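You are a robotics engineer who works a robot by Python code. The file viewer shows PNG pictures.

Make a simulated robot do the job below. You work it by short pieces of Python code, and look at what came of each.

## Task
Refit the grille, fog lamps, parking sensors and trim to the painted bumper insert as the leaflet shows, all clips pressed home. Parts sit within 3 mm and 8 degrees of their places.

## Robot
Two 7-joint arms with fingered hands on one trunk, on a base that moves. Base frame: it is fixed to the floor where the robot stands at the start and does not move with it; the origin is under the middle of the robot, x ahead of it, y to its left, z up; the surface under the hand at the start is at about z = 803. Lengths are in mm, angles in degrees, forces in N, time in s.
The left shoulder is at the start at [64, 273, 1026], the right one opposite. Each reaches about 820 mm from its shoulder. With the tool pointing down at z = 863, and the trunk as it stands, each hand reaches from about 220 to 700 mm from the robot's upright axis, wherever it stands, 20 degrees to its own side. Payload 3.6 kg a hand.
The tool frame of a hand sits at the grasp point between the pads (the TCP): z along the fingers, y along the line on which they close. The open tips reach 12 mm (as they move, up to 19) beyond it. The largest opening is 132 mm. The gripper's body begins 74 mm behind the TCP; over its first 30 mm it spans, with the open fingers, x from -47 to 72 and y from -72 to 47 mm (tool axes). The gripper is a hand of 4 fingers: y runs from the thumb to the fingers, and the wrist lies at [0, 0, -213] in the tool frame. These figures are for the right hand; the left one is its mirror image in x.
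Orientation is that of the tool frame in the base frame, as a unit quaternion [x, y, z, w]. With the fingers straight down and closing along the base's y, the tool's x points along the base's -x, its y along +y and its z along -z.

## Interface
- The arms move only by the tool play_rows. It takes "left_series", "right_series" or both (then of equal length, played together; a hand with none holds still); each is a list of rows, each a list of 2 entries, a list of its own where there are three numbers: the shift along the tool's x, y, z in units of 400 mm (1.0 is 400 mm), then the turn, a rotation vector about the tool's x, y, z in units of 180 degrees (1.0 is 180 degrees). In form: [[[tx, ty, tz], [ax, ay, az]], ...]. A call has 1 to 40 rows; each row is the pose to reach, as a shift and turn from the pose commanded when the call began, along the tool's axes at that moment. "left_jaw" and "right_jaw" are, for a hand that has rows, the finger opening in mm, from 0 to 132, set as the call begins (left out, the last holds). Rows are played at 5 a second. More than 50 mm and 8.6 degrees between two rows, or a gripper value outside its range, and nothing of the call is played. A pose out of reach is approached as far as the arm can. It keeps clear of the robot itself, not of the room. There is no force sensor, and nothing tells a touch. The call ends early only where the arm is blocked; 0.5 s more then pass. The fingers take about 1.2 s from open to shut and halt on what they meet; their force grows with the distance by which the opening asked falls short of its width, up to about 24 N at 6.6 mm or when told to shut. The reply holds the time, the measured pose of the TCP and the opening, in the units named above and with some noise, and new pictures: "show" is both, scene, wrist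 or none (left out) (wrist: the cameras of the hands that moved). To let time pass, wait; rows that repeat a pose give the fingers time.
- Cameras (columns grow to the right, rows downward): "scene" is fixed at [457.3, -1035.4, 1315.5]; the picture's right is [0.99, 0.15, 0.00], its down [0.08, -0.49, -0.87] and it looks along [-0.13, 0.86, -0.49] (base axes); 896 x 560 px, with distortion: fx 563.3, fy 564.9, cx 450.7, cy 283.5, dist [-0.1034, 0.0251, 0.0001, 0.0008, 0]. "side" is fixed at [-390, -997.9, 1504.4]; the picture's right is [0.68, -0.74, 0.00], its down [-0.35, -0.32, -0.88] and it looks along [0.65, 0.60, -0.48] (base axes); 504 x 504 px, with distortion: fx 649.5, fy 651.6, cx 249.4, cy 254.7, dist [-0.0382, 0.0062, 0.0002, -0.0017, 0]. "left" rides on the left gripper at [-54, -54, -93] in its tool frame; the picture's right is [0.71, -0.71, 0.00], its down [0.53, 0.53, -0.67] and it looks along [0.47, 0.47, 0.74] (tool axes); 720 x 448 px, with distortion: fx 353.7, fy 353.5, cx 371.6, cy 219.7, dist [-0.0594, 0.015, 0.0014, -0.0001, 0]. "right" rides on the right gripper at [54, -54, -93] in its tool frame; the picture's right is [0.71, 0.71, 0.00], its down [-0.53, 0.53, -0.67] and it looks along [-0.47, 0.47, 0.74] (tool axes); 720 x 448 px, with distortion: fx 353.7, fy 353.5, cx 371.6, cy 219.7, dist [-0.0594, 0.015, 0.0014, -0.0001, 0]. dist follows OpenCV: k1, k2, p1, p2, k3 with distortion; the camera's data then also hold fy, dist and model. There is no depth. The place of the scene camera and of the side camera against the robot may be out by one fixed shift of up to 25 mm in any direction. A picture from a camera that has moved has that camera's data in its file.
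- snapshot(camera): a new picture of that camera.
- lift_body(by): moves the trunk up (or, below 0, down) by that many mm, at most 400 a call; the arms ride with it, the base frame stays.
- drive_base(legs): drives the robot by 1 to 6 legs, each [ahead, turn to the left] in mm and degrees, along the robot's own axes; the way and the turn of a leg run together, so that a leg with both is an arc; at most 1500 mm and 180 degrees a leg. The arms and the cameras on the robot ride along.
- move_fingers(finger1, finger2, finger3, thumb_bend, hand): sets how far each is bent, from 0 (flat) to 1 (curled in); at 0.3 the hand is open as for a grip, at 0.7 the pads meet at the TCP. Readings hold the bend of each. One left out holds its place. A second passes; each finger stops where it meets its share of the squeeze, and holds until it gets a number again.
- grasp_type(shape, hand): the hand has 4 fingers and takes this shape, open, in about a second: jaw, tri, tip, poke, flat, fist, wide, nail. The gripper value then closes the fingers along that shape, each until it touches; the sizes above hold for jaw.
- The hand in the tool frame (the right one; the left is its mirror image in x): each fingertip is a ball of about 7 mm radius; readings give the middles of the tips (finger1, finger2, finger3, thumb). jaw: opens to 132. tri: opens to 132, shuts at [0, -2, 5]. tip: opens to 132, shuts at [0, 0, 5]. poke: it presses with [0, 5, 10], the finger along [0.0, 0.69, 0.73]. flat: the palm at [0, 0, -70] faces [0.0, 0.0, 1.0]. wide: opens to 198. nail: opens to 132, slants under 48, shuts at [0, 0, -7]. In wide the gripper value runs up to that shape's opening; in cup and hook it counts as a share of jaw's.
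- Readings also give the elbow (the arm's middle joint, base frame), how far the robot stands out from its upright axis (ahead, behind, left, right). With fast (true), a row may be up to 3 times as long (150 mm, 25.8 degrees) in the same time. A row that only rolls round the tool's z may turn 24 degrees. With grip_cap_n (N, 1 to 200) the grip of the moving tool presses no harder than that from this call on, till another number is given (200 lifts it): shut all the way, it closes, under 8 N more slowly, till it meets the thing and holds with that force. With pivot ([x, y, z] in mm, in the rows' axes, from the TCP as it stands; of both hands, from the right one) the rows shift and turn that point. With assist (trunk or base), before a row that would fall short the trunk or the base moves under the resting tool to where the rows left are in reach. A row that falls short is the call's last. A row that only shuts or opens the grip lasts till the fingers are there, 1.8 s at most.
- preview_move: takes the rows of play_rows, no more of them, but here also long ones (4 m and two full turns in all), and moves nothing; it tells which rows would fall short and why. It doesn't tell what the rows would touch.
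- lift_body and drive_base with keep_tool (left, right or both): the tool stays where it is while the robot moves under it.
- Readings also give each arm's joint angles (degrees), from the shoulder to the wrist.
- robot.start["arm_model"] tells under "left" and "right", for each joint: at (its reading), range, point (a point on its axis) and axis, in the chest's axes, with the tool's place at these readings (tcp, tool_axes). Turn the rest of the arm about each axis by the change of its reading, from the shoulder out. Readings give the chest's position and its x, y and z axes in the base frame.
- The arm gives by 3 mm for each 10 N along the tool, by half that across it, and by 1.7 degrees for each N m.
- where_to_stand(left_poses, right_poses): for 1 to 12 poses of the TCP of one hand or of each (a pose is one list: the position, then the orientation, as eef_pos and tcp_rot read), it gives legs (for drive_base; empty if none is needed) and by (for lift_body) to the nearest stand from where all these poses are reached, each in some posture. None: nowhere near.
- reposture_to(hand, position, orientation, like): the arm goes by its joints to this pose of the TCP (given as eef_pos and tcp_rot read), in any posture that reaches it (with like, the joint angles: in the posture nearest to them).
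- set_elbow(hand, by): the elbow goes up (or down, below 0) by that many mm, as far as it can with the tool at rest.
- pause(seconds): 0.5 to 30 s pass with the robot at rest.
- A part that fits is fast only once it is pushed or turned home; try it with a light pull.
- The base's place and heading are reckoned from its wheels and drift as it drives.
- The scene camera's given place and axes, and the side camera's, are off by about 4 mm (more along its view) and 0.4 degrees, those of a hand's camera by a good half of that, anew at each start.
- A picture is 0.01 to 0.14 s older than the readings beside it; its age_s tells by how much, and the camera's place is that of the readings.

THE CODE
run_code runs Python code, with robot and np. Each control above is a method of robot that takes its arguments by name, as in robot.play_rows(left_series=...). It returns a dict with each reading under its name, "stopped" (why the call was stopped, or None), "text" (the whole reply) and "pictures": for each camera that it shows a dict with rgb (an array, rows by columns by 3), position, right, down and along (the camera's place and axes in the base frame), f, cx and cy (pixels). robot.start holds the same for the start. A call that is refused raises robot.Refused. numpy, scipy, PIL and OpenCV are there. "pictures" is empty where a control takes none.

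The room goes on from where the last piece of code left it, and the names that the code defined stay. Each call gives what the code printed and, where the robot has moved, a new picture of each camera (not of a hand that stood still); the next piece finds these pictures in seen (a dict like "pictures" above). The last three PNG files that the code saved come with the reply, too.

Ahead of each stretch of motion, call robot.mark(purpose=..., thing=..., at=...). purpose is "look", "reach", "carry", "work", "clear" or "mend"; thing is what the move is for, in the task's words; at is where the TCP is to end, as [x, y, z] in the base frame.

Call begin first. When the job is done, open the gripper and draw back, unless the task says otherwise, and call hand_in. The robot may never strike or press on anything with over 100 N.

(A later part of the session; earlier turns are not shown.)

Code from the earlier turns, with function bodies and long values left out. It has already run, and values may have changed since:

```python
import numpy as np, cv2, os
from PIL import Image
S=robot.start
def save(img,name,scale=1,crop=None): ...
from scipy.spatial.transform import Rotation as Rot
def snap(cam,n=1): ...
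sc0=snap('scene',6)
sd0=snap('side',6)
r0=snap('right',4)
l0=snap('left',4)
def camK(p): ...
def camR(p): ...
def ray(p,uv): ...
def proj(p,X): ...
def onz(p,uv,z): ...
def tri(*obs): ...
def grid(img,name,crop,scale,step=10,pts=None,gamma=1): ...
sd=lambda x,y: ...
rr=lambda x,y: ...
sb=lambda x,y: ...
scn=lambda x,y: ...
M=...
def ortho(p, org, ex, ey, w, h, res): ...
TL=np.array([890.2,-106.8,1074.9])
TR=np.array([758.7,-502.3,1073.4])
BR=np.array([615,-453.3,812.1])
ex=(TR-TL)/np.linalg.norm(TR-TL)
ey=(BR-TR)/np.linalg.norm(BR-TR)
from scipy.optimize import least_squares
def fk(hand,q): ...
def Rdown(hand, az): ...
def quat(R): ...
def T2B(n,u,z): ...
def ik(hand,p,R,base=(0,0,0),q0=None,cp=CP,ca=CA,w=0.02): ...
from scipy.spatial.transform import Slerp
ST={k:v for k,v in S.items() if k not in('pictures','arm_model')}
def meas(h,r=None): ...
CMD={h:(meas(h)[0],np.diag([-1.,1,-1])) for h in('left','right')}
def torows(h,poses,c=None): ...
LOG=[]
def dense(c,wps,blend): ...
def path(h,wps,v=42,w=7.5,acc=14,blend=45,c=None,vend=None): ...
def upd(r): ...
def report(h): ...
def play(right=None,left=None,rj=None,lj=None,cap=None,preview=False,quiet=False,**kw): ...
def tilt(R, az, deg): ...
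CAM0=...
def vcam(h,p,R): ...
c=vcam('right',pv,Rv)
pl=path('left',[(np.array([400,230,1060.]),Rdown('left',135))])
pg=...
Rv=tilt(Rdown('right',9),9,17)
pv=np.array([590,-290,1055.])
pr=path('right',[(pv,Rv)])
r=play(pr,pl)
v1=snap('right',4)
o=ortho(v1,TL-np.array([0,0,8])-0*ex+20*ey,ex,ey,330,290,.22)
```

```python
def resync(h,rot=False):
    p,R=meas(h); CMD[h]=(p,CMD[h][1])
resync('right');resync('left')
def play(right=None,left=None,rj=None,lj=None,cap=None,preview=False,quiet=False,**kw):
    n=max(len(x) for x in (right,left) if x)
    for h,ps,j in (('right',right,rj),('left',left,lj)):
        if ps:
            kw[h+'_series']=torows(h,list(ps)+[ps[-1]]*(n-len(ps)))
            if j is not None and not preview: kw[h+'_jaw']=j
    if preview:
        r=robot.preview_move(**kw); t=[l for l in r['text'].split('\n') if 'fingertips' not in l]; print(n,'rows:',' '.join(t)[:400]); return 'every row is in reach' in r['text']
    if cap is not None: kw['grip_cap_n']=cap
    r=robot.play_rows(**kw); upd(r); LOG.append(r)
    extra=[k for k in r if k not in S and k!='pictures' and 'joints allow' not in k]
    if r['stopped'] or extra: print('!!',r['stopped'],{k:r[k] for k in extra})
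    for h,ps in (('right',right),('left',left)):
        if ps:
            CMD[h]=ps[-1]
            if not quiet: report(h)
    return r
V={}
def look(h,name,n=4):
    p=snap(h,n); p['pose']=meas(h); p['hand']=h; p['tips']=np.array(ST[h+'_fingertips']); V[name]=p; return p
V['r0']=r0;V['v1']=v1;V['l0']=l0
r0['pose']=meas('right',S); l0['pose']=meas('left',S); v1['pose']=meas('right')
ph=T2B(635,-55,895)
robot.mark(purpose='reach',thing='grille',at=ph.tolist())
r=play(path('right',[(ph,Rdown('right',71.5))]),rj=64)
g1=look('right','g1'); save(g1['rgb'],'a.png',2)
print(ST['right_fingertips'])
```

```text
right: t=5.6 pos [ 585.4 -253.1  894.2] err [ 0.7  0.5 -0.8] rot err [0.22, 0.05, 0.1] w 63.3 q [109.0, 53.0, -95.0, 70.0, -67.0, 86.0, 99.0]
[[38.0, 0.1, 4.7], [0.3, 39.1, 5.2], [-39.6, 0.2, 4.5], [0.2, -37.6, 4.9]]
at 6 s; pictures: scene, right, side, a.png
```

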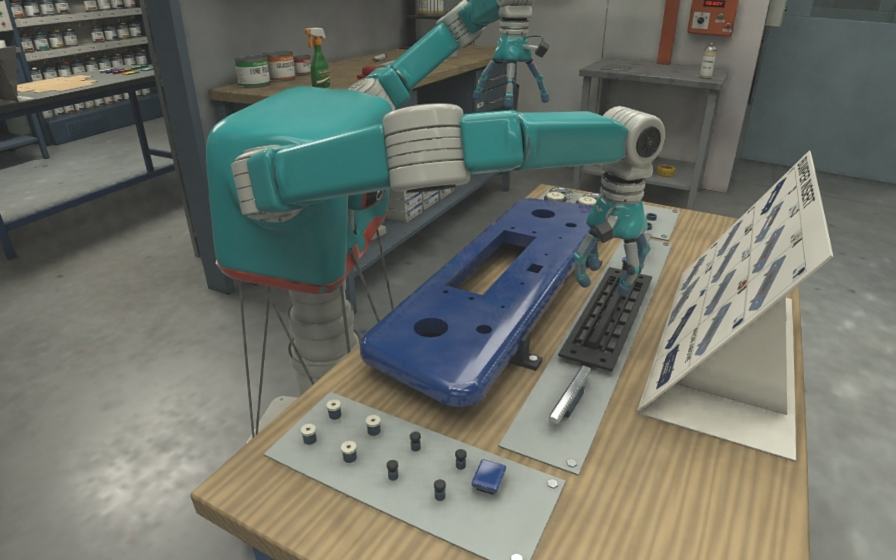

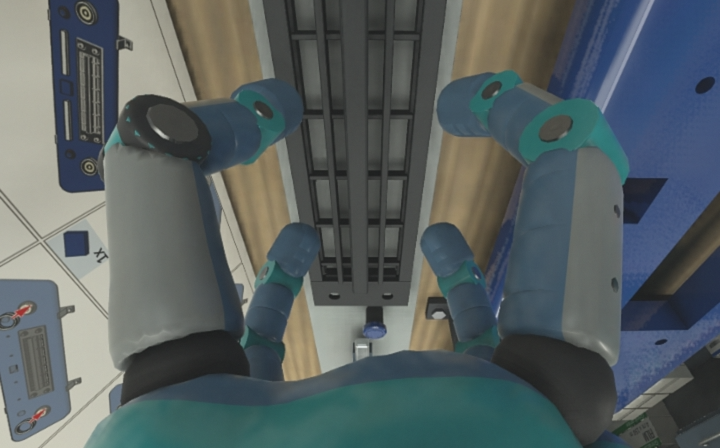

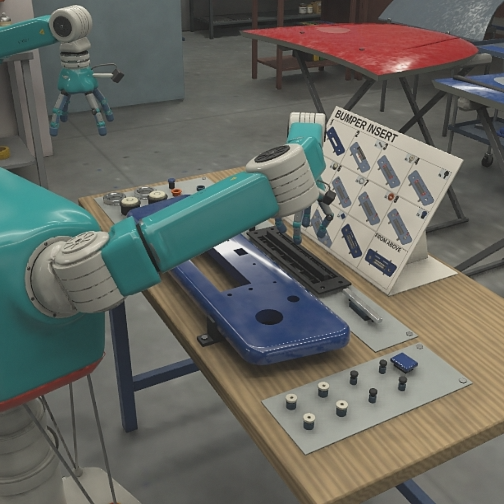

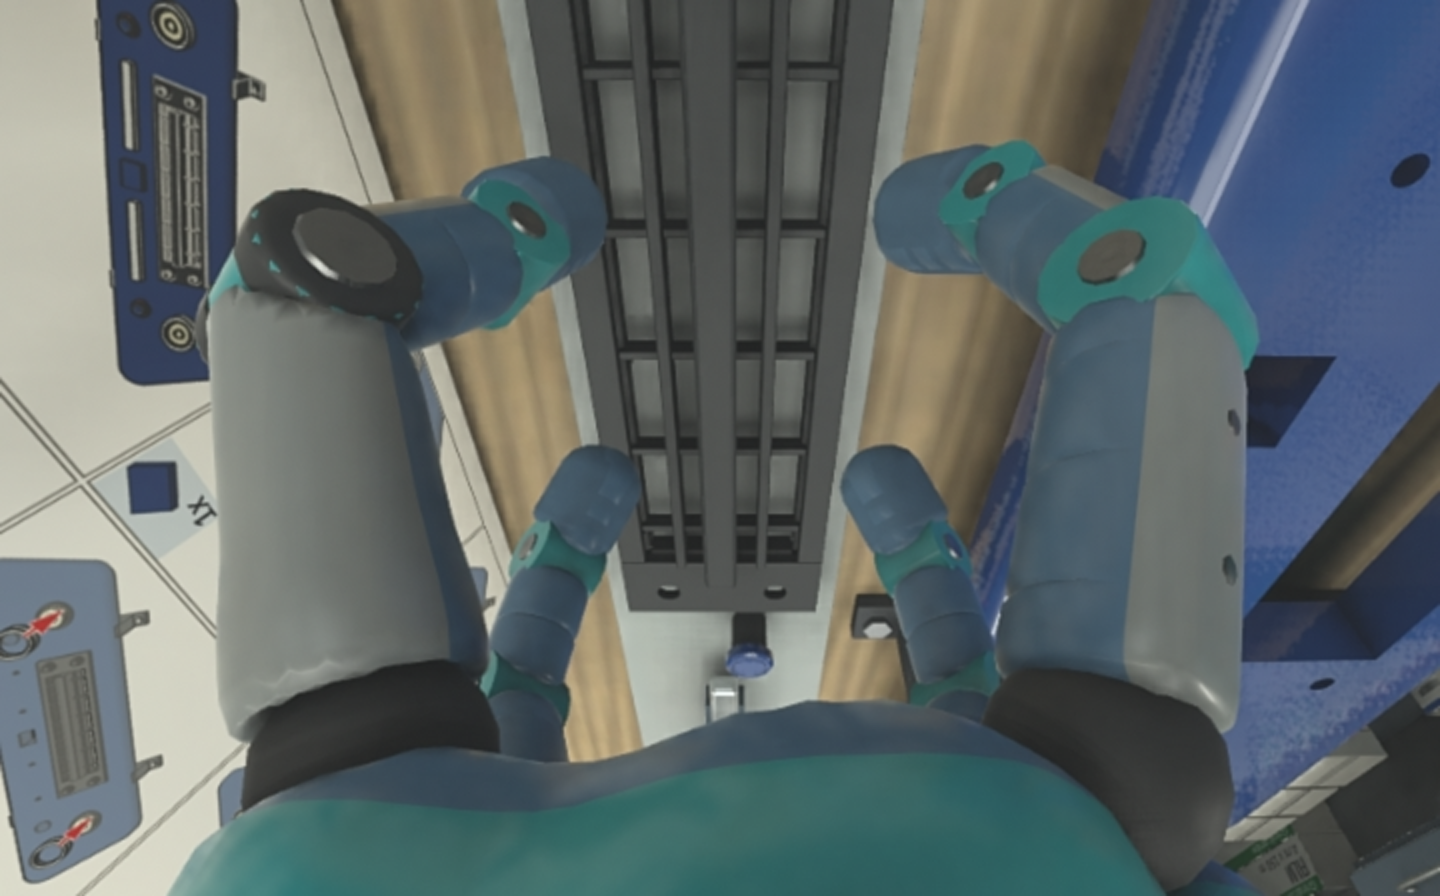

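```python
from scipy import ndimage as ndi
def projv(p,X):
    Xc=(np.asarray(X,float).reshape(-1,3)-p['position'])@camR(p)
    x=Xc[:,0]/Xc[:,2];y=Xc[:,1]/Xc[:,2];r2=x*x+y*y
    k1,k2,p1,p2,_=p['dist']; s=1+k1*r2+k2*r2*r2
    return np.c_[p['f']*(x*s+2*p1*x*y+p2*(r2+2*x*x))+p['cx'],p['fy']*(y*s+p1*(r2+2*y*y)+2*p2*x*y)+p['cy']]
def samp(p,X):
    uv=projv(p,X); im=p['rgb'].astype(np.float32)
    return np.stack([ndi.map_coordinates(im[...,c],[uv[:,1],uv[:,0]],order=1,mode='nearest') for c in range(3)],-1).reshape(np.shape(X)[:-1]+(3,))
def circ(p,C,r,sign=1,span=None,ch=(.33,.33,.33),angs=None,fixr=False,it=3,A=None):
    # edge circle on the plane z=C[2]; sign +1: brighter outside
    C=np.array(C,float); A=np.eye(3) if A is None else A
    mmpx=np.linalg.norm(C-p['position'])/p['f']; span=span or max(.5*r,2.5*mmpx)
    a=np.radians(np.arange(0,360,6.) if angs is None else np.array(angs,float)); d=np.c_[np.cos(a),np.sin(a),0*a]@A.T
    for k in range(it):
        rs=np.linspace(max(r-span,0),r+span,81)
        I=samp(p,C+d[:,None,:]*rs[None,:,None])@np.array(ch)
        G=ndi.gaussian_filter1d(I,max(1,.5*mmpx/(rs[1]-rs[0])),axis=1,order=1,mode='nearest')
        G=G*sign if sign else abs(G)
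        j=G.argmax(1); m=G.max(1); W=np.clip(G-.55*m[:,None],0,None)*(abs(np.arange(81)[None]-j[:,None])<2.0*mmpx/(rs[1]-rs[0])+2)
        re=(W*rs).sum(1)/(W.sum(1)+1e-9); ok=(m>.3*np.median(m))&(m>0)
        pts=np.c_[np.cos(a),np.sin(a)][ok]*re[ok,None]
        s=least_squares(lambda x:np.linalg.norm(pts-x[:2],axis=1)-(r if fixr else x[2]),[0,0,r],loss='cauchy',f_scale=.3*mmpx)
        C0=C.copy(); C=C+A@np.r_[s.x[:2],0]; r=r if fixr else s.x[2]; span=max(span*.7,2*mmpx)
    circ.pts=C0+np.c_[pts,0*pts[:,0]]@A.T; circ.res=np.median(abs(s.fun))
    return C,r
def sheet(items,name,size=200,half=None,cols=7):
    ims=[]
    for p,C,r,lab in items:
        uv=projv(p,C)[0]; hw=half or max(8,1.8*r*p['f']/np.linalg.norm(C-p['position'])); s=size/(2*hw)
        Mx=np.array([[s,0,size/2-s*uv[0]],[0,s,size/2-s*uv[1]]])
        im=cv2.warpAffine(p['rgb'],Mx,(size,size),flags=cv2.INTER_CUBIC)
        a=np.radians(np.arange(0,360,20)); q=projv(p,C+r*np.c_[np.cos(a),np.sin(a),0*a])@Mx[:,:2].T+Mx[:,2]
        for x in q: cv2.circle(im,(int(round(x[0])),int(round(x[1]))),1,(255,0,0),-1)
        cv2.putText(im,lab,(2,12),0,.42,(255,255,0),1); ims.append(im)
    while len(ims)%cols: ims.append(ims[0]*0)
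    Image.fromarray(np.vstack([np.hstack(ims[i:i+cols]) for i in range(0,len(ims),cols)])).save(name)
V['sc0']=sc0;V['sd0']=sd0
for k in('r0','v1'):V[k]['hand']='right'
V['l0']['hand']='left'
nm={id(v):k for k,v in V.items()}
M['trimL1'].append((g1,rr(1410,171))) if False else None
M['rivL_far'].append((g1,rr(1322,684))); M['trimR2'].append((g1,rr(1410,171)))
M['g_Ln'].append((g1,rr(775,592))); M['g_Lf'].append((g1,rr(668,592)))
rad={'fogR':21,'fogL':21,'sensR':10.5,'sensL':10.5,'trimR1':3.2,'trimR2':3.2,'trimL1':3.2,'trimL2':3.2,'rivL_far':4.3,'rivL_near':4.3,'rivR_far':4.3,'rivR_near':4.3,'g_Rn':4.3,'g_Rf':4.3,'g_Ln':4.3,'g_Lf':4.3}
OBS=[];items=[]
for k,rd in rad.items():
    z=tri(*M[k])[0][2]
    for p,uv in M[k]:
        if k=='rivR_near' and p is r0: continue
        C,r_=circ(p,onz(p,uv,z),rd,ch=(0,0,1) if k[0]!='g' else (.33,.33,.33))
        OBS.append((nm[id(p)],k,projv(p,C)[0])); items.append((p,C,r_,f'{nm[id(p)]} {k} {r_:.1f}'))
sheet(items,'a.png',180,cols=8)
```

```text
at 6 s; pictures: a.png
```

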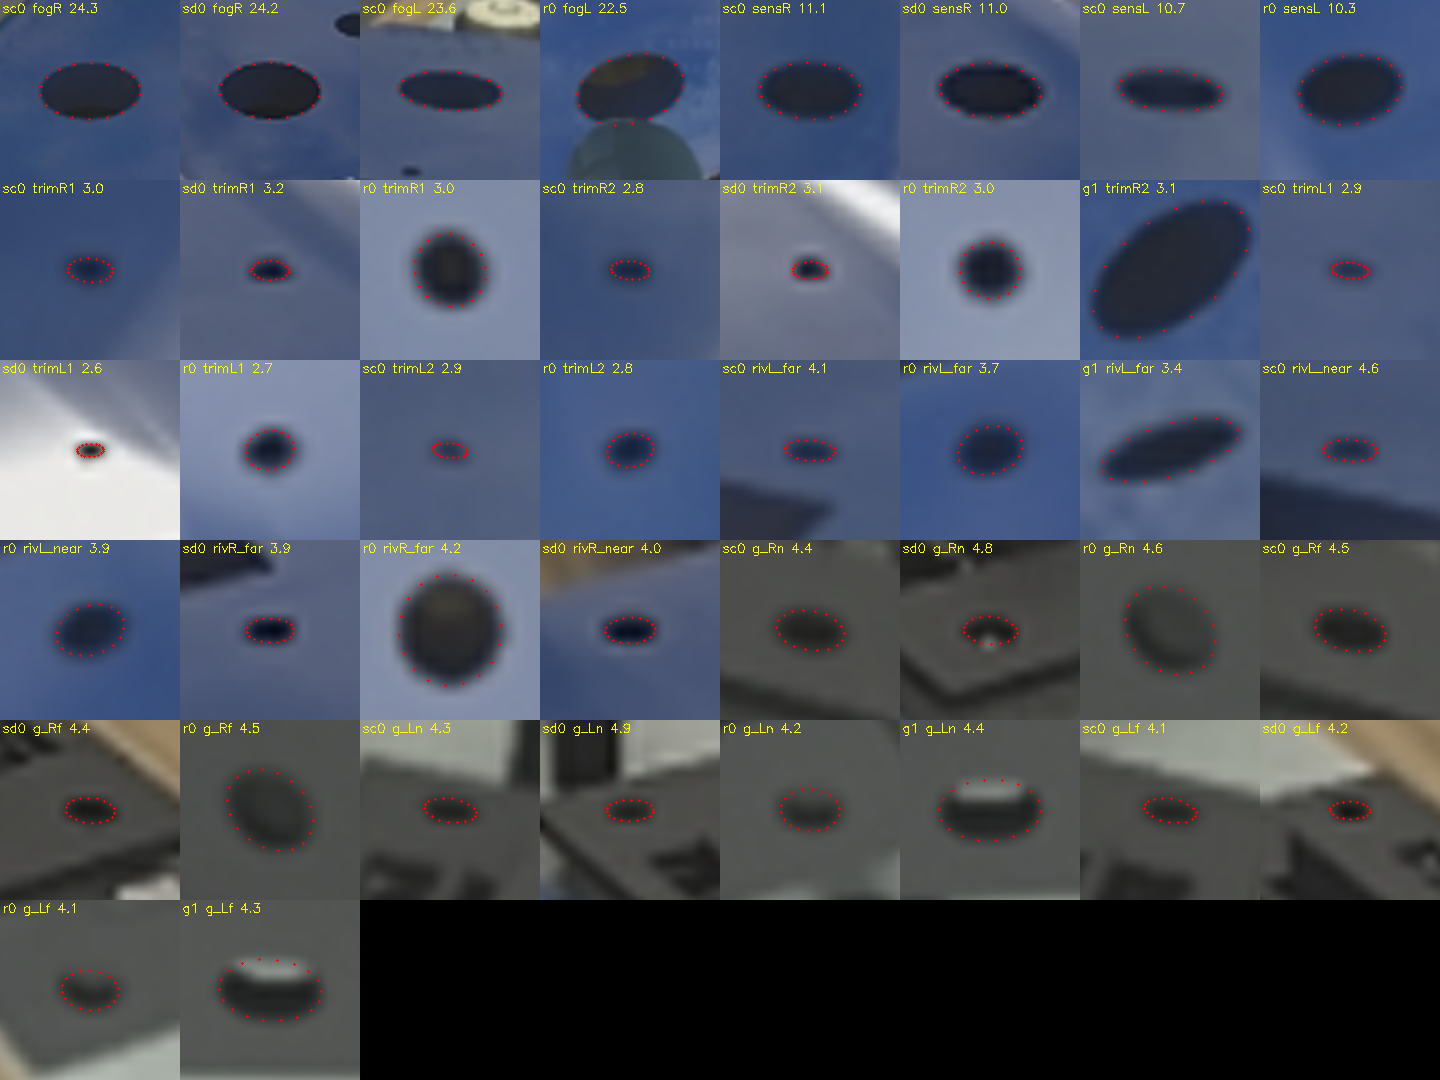

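```python
for i in range(4):
    p=robot.snapshot(camera='right')['pictures']['right']; print(p['position'].tolist(),p['along'].tolist(),p['right'].tolist())
for k in('r0','v1','g1'):
    p,R=V[k]['pose']; print(k,np.round(R.T@(V[k]['position']-p),2).tolist(),np.round(R.T@camR(V[k]),4).tolist())
grid(r0['rgb'],'a.png',(190,0,550,350),4)
grid(g1['rgb'],'b.png',(240,0,500,360),4,gamma=.7)
grid(sc0['rgb'],'c.png',(400,185,700,400),5,gamma=.8)
```

```text
[562.1, -325.4, 987.4] [0.209, 0.6352, -0.7435] [-0.9489, 0.3156, 0.003]
[562.1, -325.4, 987.4] [0.209, 0.6352, -0.7435] [-0.9489, 0.3156, 0.003]
[562.1, -325.4, 987.4] [0.209, 0.6352, -0.7435] [-0.9489, 0.3156, 0.003]
[562.1, -325.4, 987.4] [0.209, 0.6352, -0.7435] [-0.9489, 0.3156, 0.003]
r0 [53.99, -53.0, -93.49] [[0.7081, -0.525, -0.4723], [0.7061, 0.5261, 0.4739], [-0.0004, -0.6691, 0.7432]]
v1 [53.74, -52.96, -94.44] [[0.7075, -0.5267, -0.4712], [0.7067, 0.5271, 0.4719], [-0.0002, -0.6668, 0.7452]]
g1 [53.12, -53.85, -93.46] [[0.7071, -0.5277, -0.4706], [0.7071, 0.527, 0.4715], [-0.0008, -0.6662, 0.7458]]
at 6 s; pictures: a.png, b.png, c.png
```

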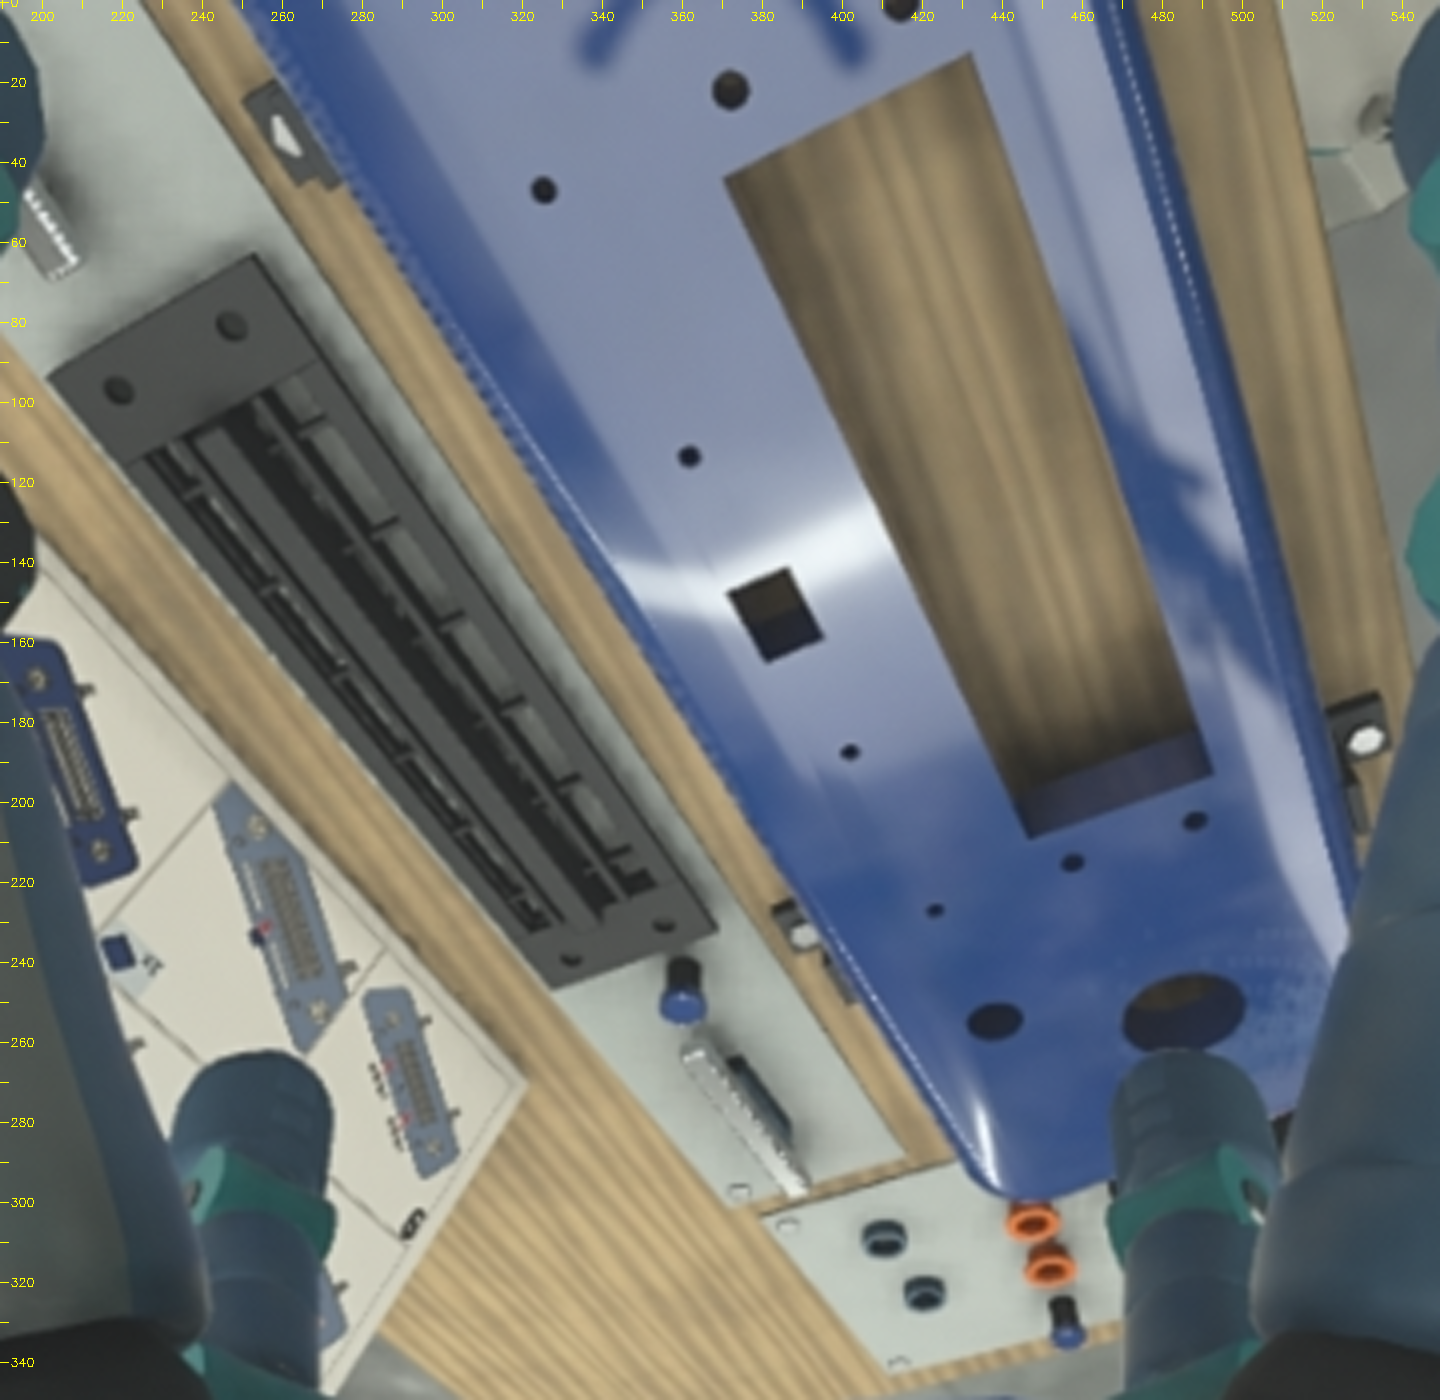

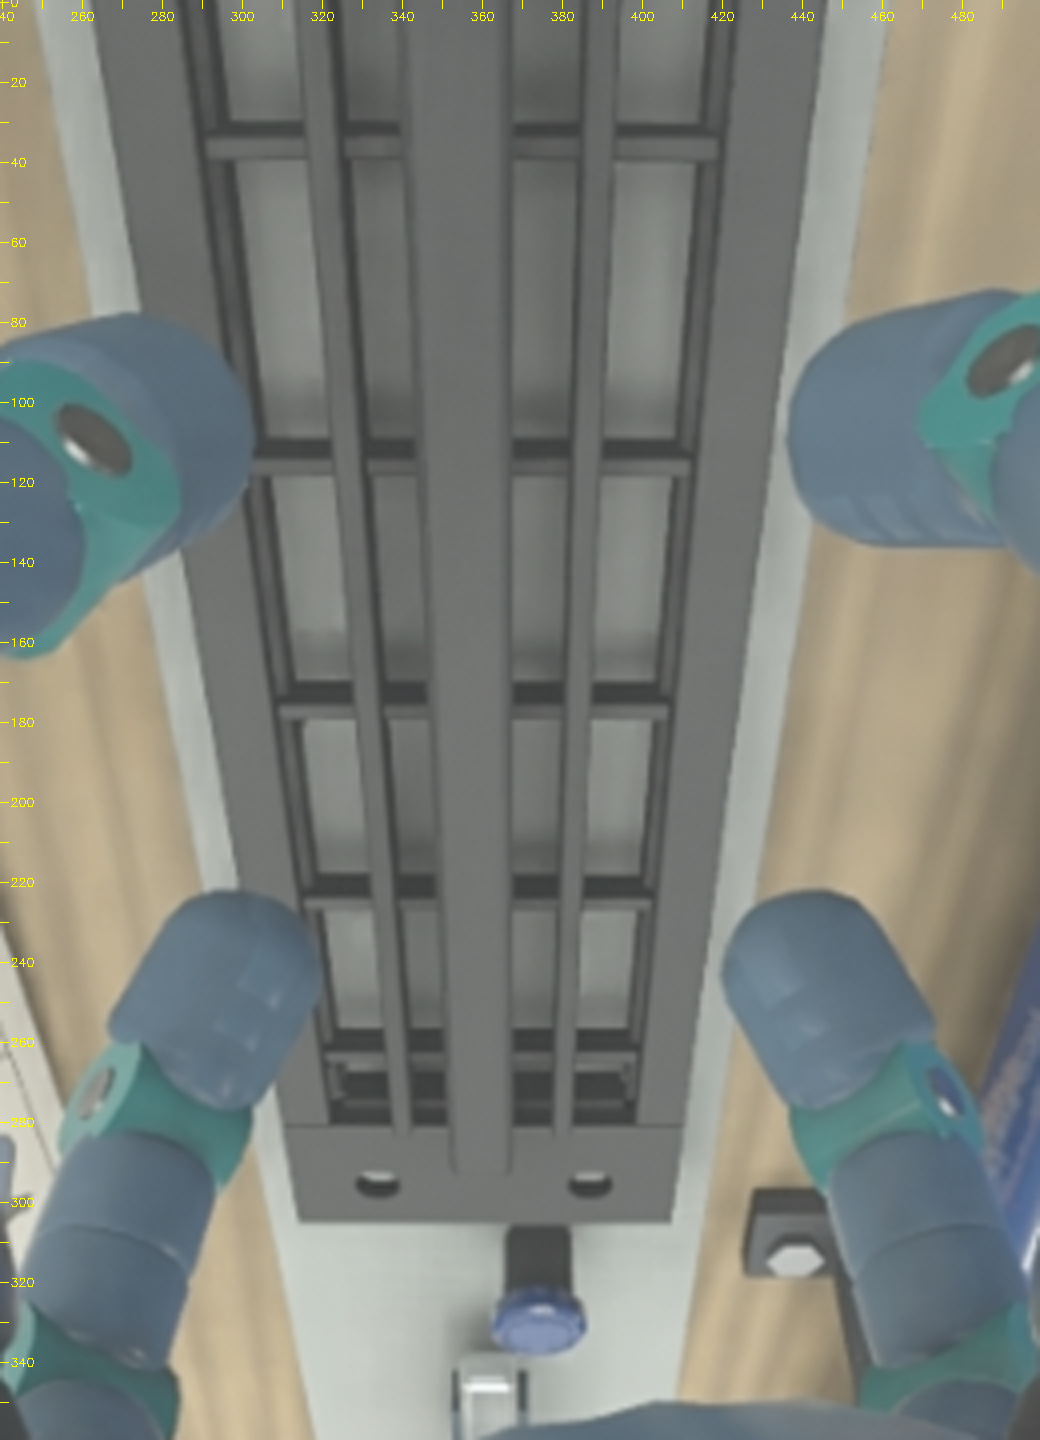

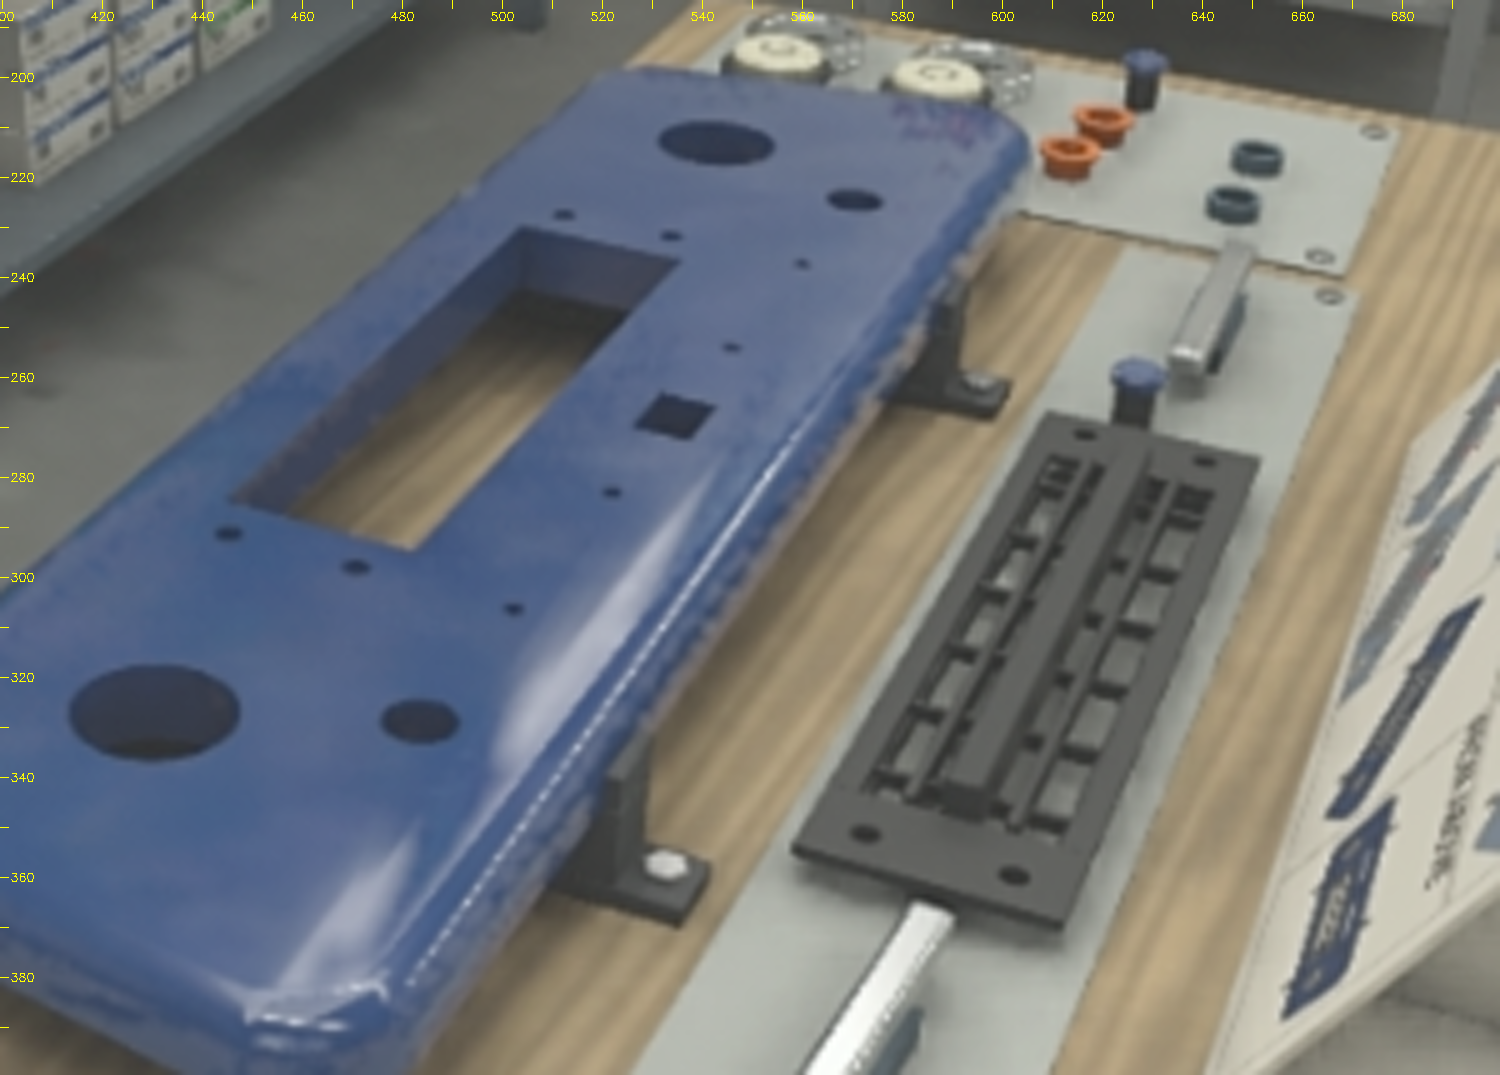

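```python
def cp(x0,y0,s): return lambda X,Y:np.array([x0+(X+.5)/s-.5,y0+(Y+.5)/s-.5])
OBS=[(a,b,c,.3) for a,b,c,*_ in OBS]
def add(view,f,d,sig=.5):
    for k,v in d.items(): OBS.append((view,k,f(*v),sig))
add('r0',cp(190,0,4),dict(oRf=(723,178),oRn=(970,51),oLf=(1030,838),oLn=(1215,773),tRf=(726,593),tRn=(789,566),tLn=(825,637),tLf=(767,663),gcRn=(252,254),gcRf=(47,376),gcLf=(555,991),gcLn=(716,931),barRf=(193,437),barRn=(224,424),s1=(683,1005),boltL=(805,937)))
add('g1',cp(240,0,4),dict(gcLf=(299,1222),gcLn=(672,1222),barLf=(455,1174),barLn=(510,1174),s1=(539,1327),boltL=(796,1260)))
add('g1',rr,dict(tRn=(1337,357),tLn=(1276,446),oLn=(1379,657)))
add('sc0',cp(400,185,5),dict(oRn=(229,499),oRf=(414,550),oLf=(682,262),oLn=(521,226),tRn=(634,429),tRf=(690,441),tLf=(718,406),tLn=(662,394),gcRn=(792,846),gcRf=(1063,923),gcLf=(1261,458),gcLn=(1047,411),barRn=(946,782),barRf=(986,792),barLn=(1122,445),barLf=(1149,451),s1=(1138,370),boltL=(981,380)))
add('sc0',cp(400,185,5),dict(rivR_near=(229,534),rivR_far=(357,567)))
for k in ['b1','b2','b3','b4','p1','p2','p3','p4','trayc','trayc2','leafBR','leafTR','leafTL','or1','or2','s2']:
    for p,uv in M[k]: OBS.append((nm[id(p)],k,np.array(uv),.7))
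OBS.append(('v1','leafTR',np.array(rr(55,638)),1.5))
OBS=[o for o in OBS if not(o[0]=='g1' and o[1]=='oLn')]
# models: local x = n (away from robot), y = u (left)
DIM=dict(fog=222.,sa=68.,sb=195.,ta=68.,t1=56.,t2=134.,ra=22.,rb=134.,oa=31.,ob=117.,wa=68.,wh=10.,wb=14.,ga=38.,gb=146.,bw=5.,bl=110.,bh=16.,fa=0.)
def model(D):
    B={};G={}
    for s,sg in(('L',1),('R',-1)):
        B['fog'+s]=(D['fa'],sg*D['fog'],0);B['sens'+s]=(D['sa'],sg*D['sb'],0)
        B['trim'+s+('1' if s=='L' else '2')]=(D['ta'],sg*D['t1'],0);B['trim'+s+('2' if s=='L' else '1')]=(D['ta'],sg*D['t2'],0)
        for f,l,sf in(('f','_far',1),('n','_near',-1)):
            B['riv'+s+l]=(sf*D['ra'],sg*D['rb'],0);B['o'+s+f]=(sf*D['oa'],sg*D['ob'],0);B['t'+s+f]=(D['wa']+sf*D['wh'],sg*D['wb'],0)
            G['g_'+s+f]=(sf*D['ra'],sg*D['rb'],0);G['gc'+s+f]=(sf*D['ga'],sg*D['gb'],0);G['bar'+s+f]=(sf*D['bw'],sg*D['bl'],D['bh'])
    return B,G
def Rz(d): a=np.radians(d); return np.array([[np.cos(a),-np.sin(a),0],[np.sin(a),np.cos(a),0],[0,0,1.]])
def place(F,x): return np.array(x,float)@Rz(F[3]).T+F[:3]
CAL={k:np.zeros(6) for k in('scene','side','right','left')}
V['sc0']['hand']='scene';V['sd0']['hand']='side'
def cam(p,cal=None,dv=None):
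    if isinstance(p,str): p=V[p]
    c=dict(p); x=(cal or CAL)[p['hand']]+(0 if dv is None else dv); R=camR(p)
    c['position']=p['position']+R@x[:3]; c['right'],c['down'],c['along']=(R@Rot.from_rotvec(np.radians(x[3:])).as_matrix()).T; return c
FB=np.array([400,-175,865,-18.5]);FG=np.array([595,-230,817,-18.5]);PTS={}
def bundle(verbose=True,vs=(.3,.08)):
    global FB,FG
    B,G=model(DIM); views=sorted({o[0] for o in OBS}); hv=[v for v in views if V[v]['hand'] in('left','right')]
    free=sorted({o[1] for o in OBS if o[1] not in B and o[1] not in G})
    for k in free:
        if k not in PTS: PTS[k]=tri(*[(cam(o[0]),o[2]) for o in OBS if o[1]==k])[0]
    dk=list(DIM);ck=list(CAL)
    x0=np.r_[FB,FG,[DIM[k] for k in dk],np.concatenate([CAL[k] for k in ck]),np.zeros(6*len(hv)),np.concatenate([PTS[k] for k in free])]
    def un(x):
        i=8+len(dk);D=dict(zip(dk,x[8:i]));C={k:x[i+6*j:i+6*j+6] for j,k in enumerate(ck)};i+=24
        dv={k:x[i+6*j:i+6*j+6] for j,k in enumerate(hv)};i+=6*len(hv)
        Pp={k:x[i+3*j:i+3*j+3] for j,k in enumerate(free)};B,G=model(D)
        Pp.update({k:place(x[:4],v) for k,v in B.items()});Pp.update({k:place(x[4:8],v) for k,v in G.items()})
        return D,C,dv,Pp
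    byv={v:[o for o in OBS if o[0]==v] for v in views}
    def f(x,det=False):
        D,C,dv,Pp=un(x);res=[]
        for v in views:
            c=cam(v,C,dv.get(v));e=projv(c,[Pp[o[1]] for o in byv[v]])-[o[2] for o in byv[v]]
            res.append((e/np.array([o[3] for o in byv[v]])[:,None]).ravel())
            if det: print(v,'rms %.2f'%np.sqrt((e**2).mean()),[(o[1],np.round(q,1).tolist()) for o,q in zip(byv[v],e) if np.linalg.norm(q)>3*o[3]], np.round(dv[v],2).tolist() if v in dv else '')
        a=camR(sc0)@C['scene'][:3];b=camR(sd0)@C['side'][:3]
        res+=[(a+b)/2/15,(a-b)/5,C['scene'][3:]/.3,C['side'][3:]/.3]+[C[h]/np.r_[[1.6]*3,[.18]*3] for h in('left','right')]+[d/np.r_[[vs[0]]*3,[vs[1]]*3] for d in dv.values()]
        return np.concatenate(res)
    s=least_squares(f,x0,loss='soft_l1',f_scale=2,x_scale='jac')
    D,C,dv,Pp=un(s.x);DIM.update(D);CAL.update(C);PTS.update(Pp);FB=s.x[:4];FG=s.x[4:8]
    for k,d in dv.items(): V[k]['dv']=d
    if verbose:
        f(s.x,True);sg=np.sqrt(np.diag(np.linalg.inv(s.jac.T@s.jac+1e-9*np.eye(len(x0)))))
        print('FB',np.round(FB,2).tolist(),np.round(sg[:4],2).tolist());print('FG',np.round(FG,2).tolist(),np.round(sg[4:8],2).tolist())
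        print({k:round(float(v),1) for k,v in DIM.items()});i=8+len(dk)
        for j,k in enumerate(ck):print(k,np.round(CAL[k],2).tolist(),np.round(sg[i+6*j:i+6*j+6],2).tolist())
bundle()
for k in ['s1','b1','p1','trayc','trayc2','s2','or1']: print(k,PTS[k])
```

```text
g1 rms 10.79 [('rivL_far', [-52.8, 0.8])] [0.06, -0.04, -0.01, -0.04, 0.01, 0.09]
r0 rms 0.28 [] [-0.04, 0.06, 0.01, 0.01, -0.01, -0.08]
sc0 rms 0.28 [] 
sd0 rms 0.27 [] 
v1 rms 0.10 [] [0.0, -0.01, 0.01, 0.0, 0.0, 0.0]
FB [403.17, -159.68, 857.52, -18.74] [1.19, 1.23, 1.72, 0.13]
FG [602.1, -227.2, 813.0, -18.8] [1.3, 1.34, 1.81, 0.14]
{'fog': 235.5, 'sa': 74.3, 'sb': 205.4, 'ta': 74.4, 't1': 57.8, 't2': 138.3, 'ra': 22.0, 'rb': 138.1, 'oa': 32.7, 'ob': 120.7, 'wa': 74.3, 'wh': 10.2, 'wb': 14.1, 'ga': 39.8, 'gb': 152.0, 'bw': 5.4, 'bl': 118.0, 'bh': 11.5, 'fa': 6.0}
scene [5.13, 10.97, 8.88, -0.01, 0.06, -0.0] [2.53, 2.02, 2.58, 0.07, 0.14, 0.12]
side [0.57, 8.83, 6.33, -0.04, 0.16, -0.3] [3.26, 2.86, 3.45, 0.1, 0.13, 0.14]
right [0.63, 0.44, 0.22, -0.18, -0.01, 0.04] [1.25, 1.46, 1.43, 0.1, 0.11, 0.12]
left [0.0, -0.0, -0.0, 0.0, 0.0, -0.0] [1.6, 1.6, 1.6, 0.18, 0.18, 0.18]
s1 [647.2 -57.8 824.4]
b1 [ 232.  -520.4  819.4]
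p1 [ 346.1 -558.4  821.1]
trayc [ 169.6 -599.5  800.1]
trayc2 [ 521.8 -588.8  805.6]
s2 [689.7 278.6 824.4]
or1 [646.7 192.2 811.4]
at 6 s; pictures: none, as the robot has not moved
```

```python
OBS=[(a,'rivL_near' if (a,b)==('g1','rivL_far') else b,c,d) for a,b,c,d in OBS]
add('r0',cp(190,0,4),dict(boltNL=(1365,740)));add('l0',rr,dict(boltNL=(787,108)),.8)
bundle()
def top(c,F,x0,x1,y0,y1,z,res,gamma=1,step=10):
    # view in frame F: picture right = -y, picture down = -x
    R=Rz(F[3]); im=ortho(c,place(F,(x1,y1,z)),-R[:,1],-R[:,0],y1-y0,x1-x0,res)
    if gamma!=1: im=(255*(im/255.)**gamma).astype(np.uint8)
    im=im.copy()
    for y in range(int(np.ceil(y0/step))*step,int(y1)+1,step):
        X=int(round((y1-y)/res)); cv2.line(im,(X,0),(X,8),(255,255,0),1); cv2.putText(im,str(y),(X-10,20),0,.35,(255,255,0),1)
    for x in range(int(np.ceil(x0/step))*step,int(x1)+1,step):
        Y=int(round((x1-x)/res)); cv2.line(im,(0,Y),(8,Y),(255,255,0),1); cv2.putText(im,str(x),(10,Y+4),0,.35,(255,255,0),1)
    return im
save(np.vstack([top(cam(v),FG,-50,50,-160,160,0,.22,.7) for v in('g1','r0','sd0')]),'a.png')
```

```text
g1 rms 0.22 [] [0.04, 0.01, 0.01, -0.03, 0.04, -0.0]
l0 rms 0.03 [] [-0.0, -0.01, -0.0, 0.0, -0.0, -0.0]
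r0 rms 0.26 [] [-0.04, 0.03, -0.01, -0.01, -0.03, 0.01]
sc0 rms 0.28 [] 
sd0 rms 0.26 [] 
v1 rms 0.33 [] [-0.0, -0.03, 0.01, 0.01, 0.0, 0.01]
FB [403.54, -159.54, 857.25, -18.86] [1.11, 1.2, 1.68, 0.12]
FG [602.21, -227.23, 812.63, -18.86] [1.23, 1.29, 1.78, 0.14]
{'fog': 236.0, 'sa': 74.2, 'sb': 205.8, 'ta': 74.3, 't1': 58.2, 't2': 138.5, 'ra': 22.1, 'rb': 138.5, 'oa': 32.8, 'ob': 120.9, 'wa': 74.1, 'wh': 10.4, 'wb': 14.2, 'ga': 39.9, 'gb': 152.3, 'bw': 5.4, 'bl': 118.3, 'bh': 11.5, 'fa': 5.9}
scene [3.19, 11.88, 8.85, 0.04, 0.18, 0.03] [2.43, 1.93, 2.54, 0.07, 0.13, 0.12]
side [0.43, 9.77, 5.81, -0.01, 0.17, -0.25] [3.22, 2.8, 3.41, 0.1, 0.13, 0.14]
right [-0.03, 0.42, -0.01, -0.17, 0.05, 0.07] [1.15, 1.43, 1.42, 0.1, 0.1, 0.12]
left [-0.05, -0.15, -0.07, 0.02, -0.0, -0.0] [1.57, 1.38, 1.56, 0.16, 0.18, 0.18]
at 6 s; pictures: a.png
```

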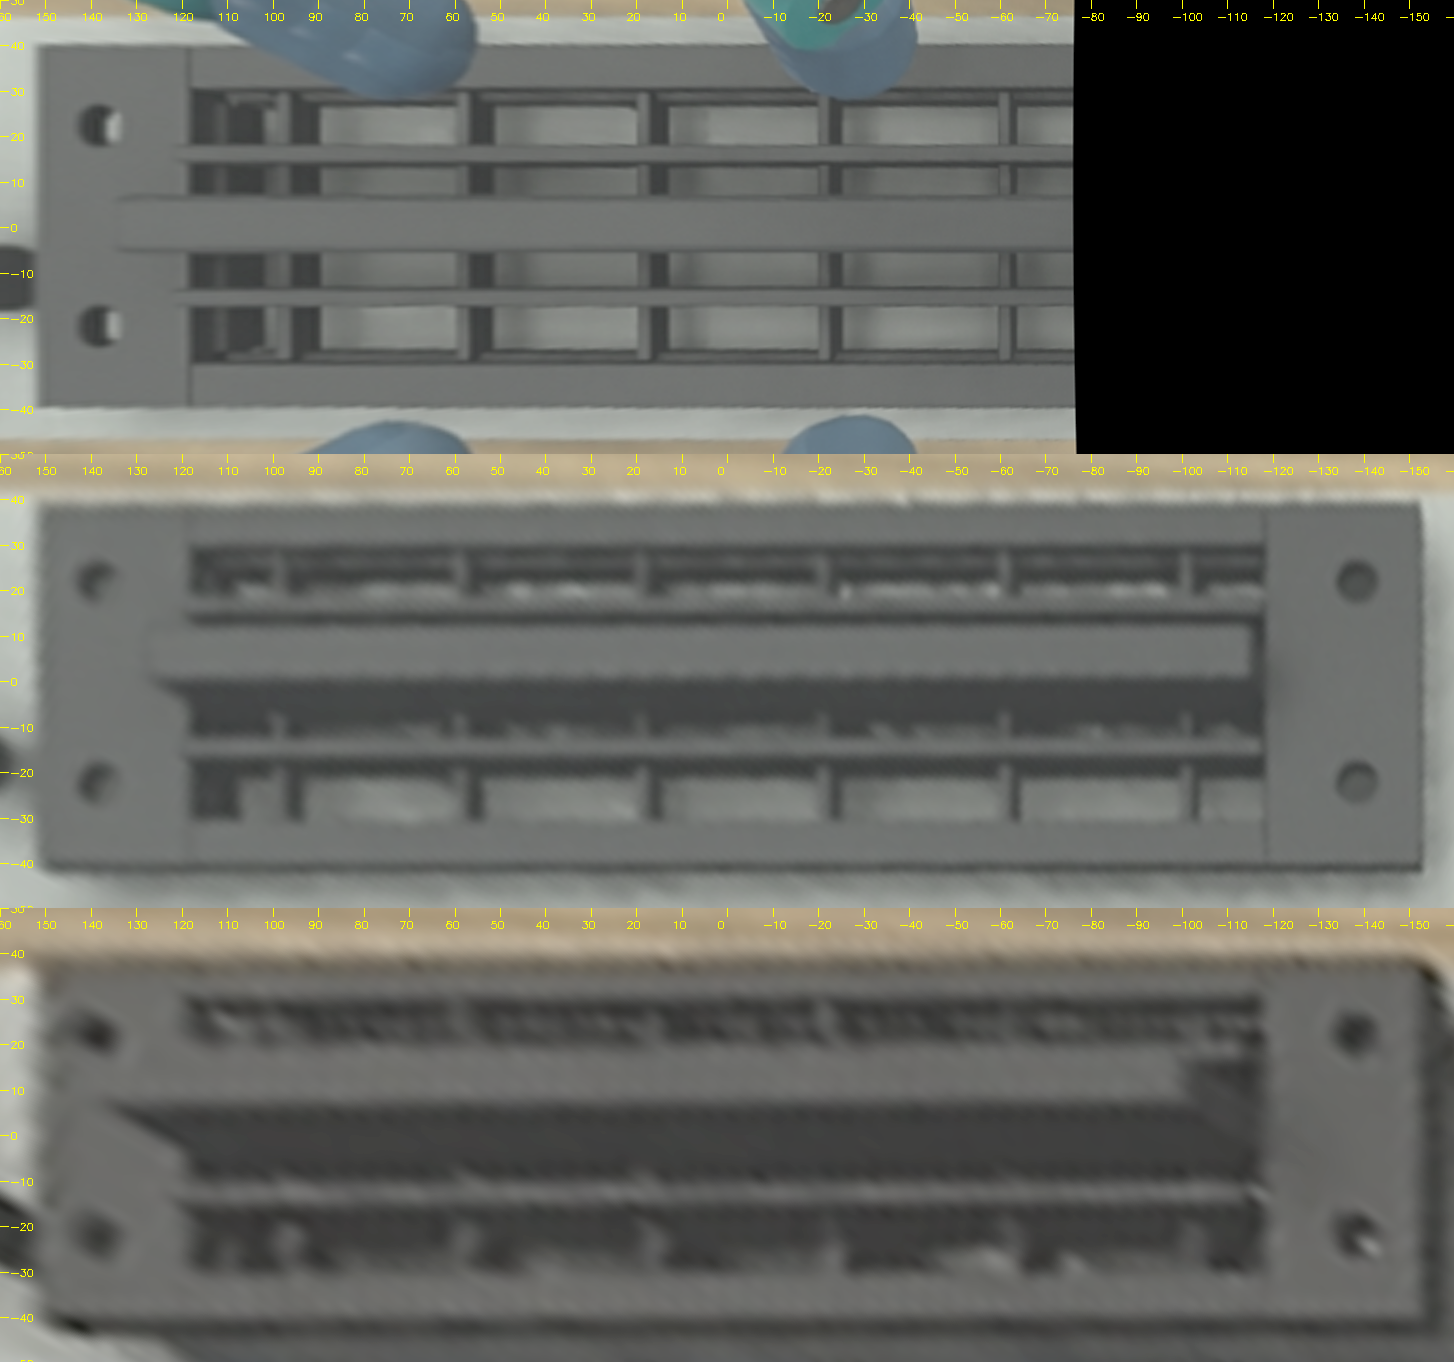

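```python
def go(h,wps,jaw=None,cap=None,hold=0,quiet=False,**kw):
    ps=path(h,wps,**kw); ps+= [ps[-1]]*hold
    return play(**{h:ps,h[0]+'j':jaw},cap=cap,quiet=quiet)
def grip(h,w,cap=None,n=1,quiet=False):
    return play(**{h:[CMD[h]]*n,h[0]+'j':w},cap=cap,quiet=quiet)
Rg=Rdown('right',FG[3]+90)
pg=place(FG,(0,0,13.6)); print(pg)
robot.mark(purpose='reach',thing='grille',at=pg.tolist())
r=go('right',[(pg+[0,0,30],Rg),(pg,Rg)],jaw=33,v=20,acc=8,blend=20)
g2=look('right','g2'); save(g2['rgb'],'a.png',2); print(ST['right_fingertips'])
save(top(cam('g2'),FG,-50,50,-70,160,0,.16,.7),'b.png')
```

```text
[ 602.2 -227.2  826.2]
right: t=7.5 pos [ 603.1 -225.9  836.8] err [ 0.9  1.3 10.6] rot err [0.41, -0.26, -0.12] w 31.7 q [104.0, 46.0, -95.0, 64.0, -69.0, 80.0, 100.0]
[[14.2, 0.5, 0.6], [-0.4, 14.1, 1.4], [-22.5, -0.5, 4.8], [0.1, -23.2, 5.5]]
at 7 s; pictures: scene, right, side, a.png, b.png
```

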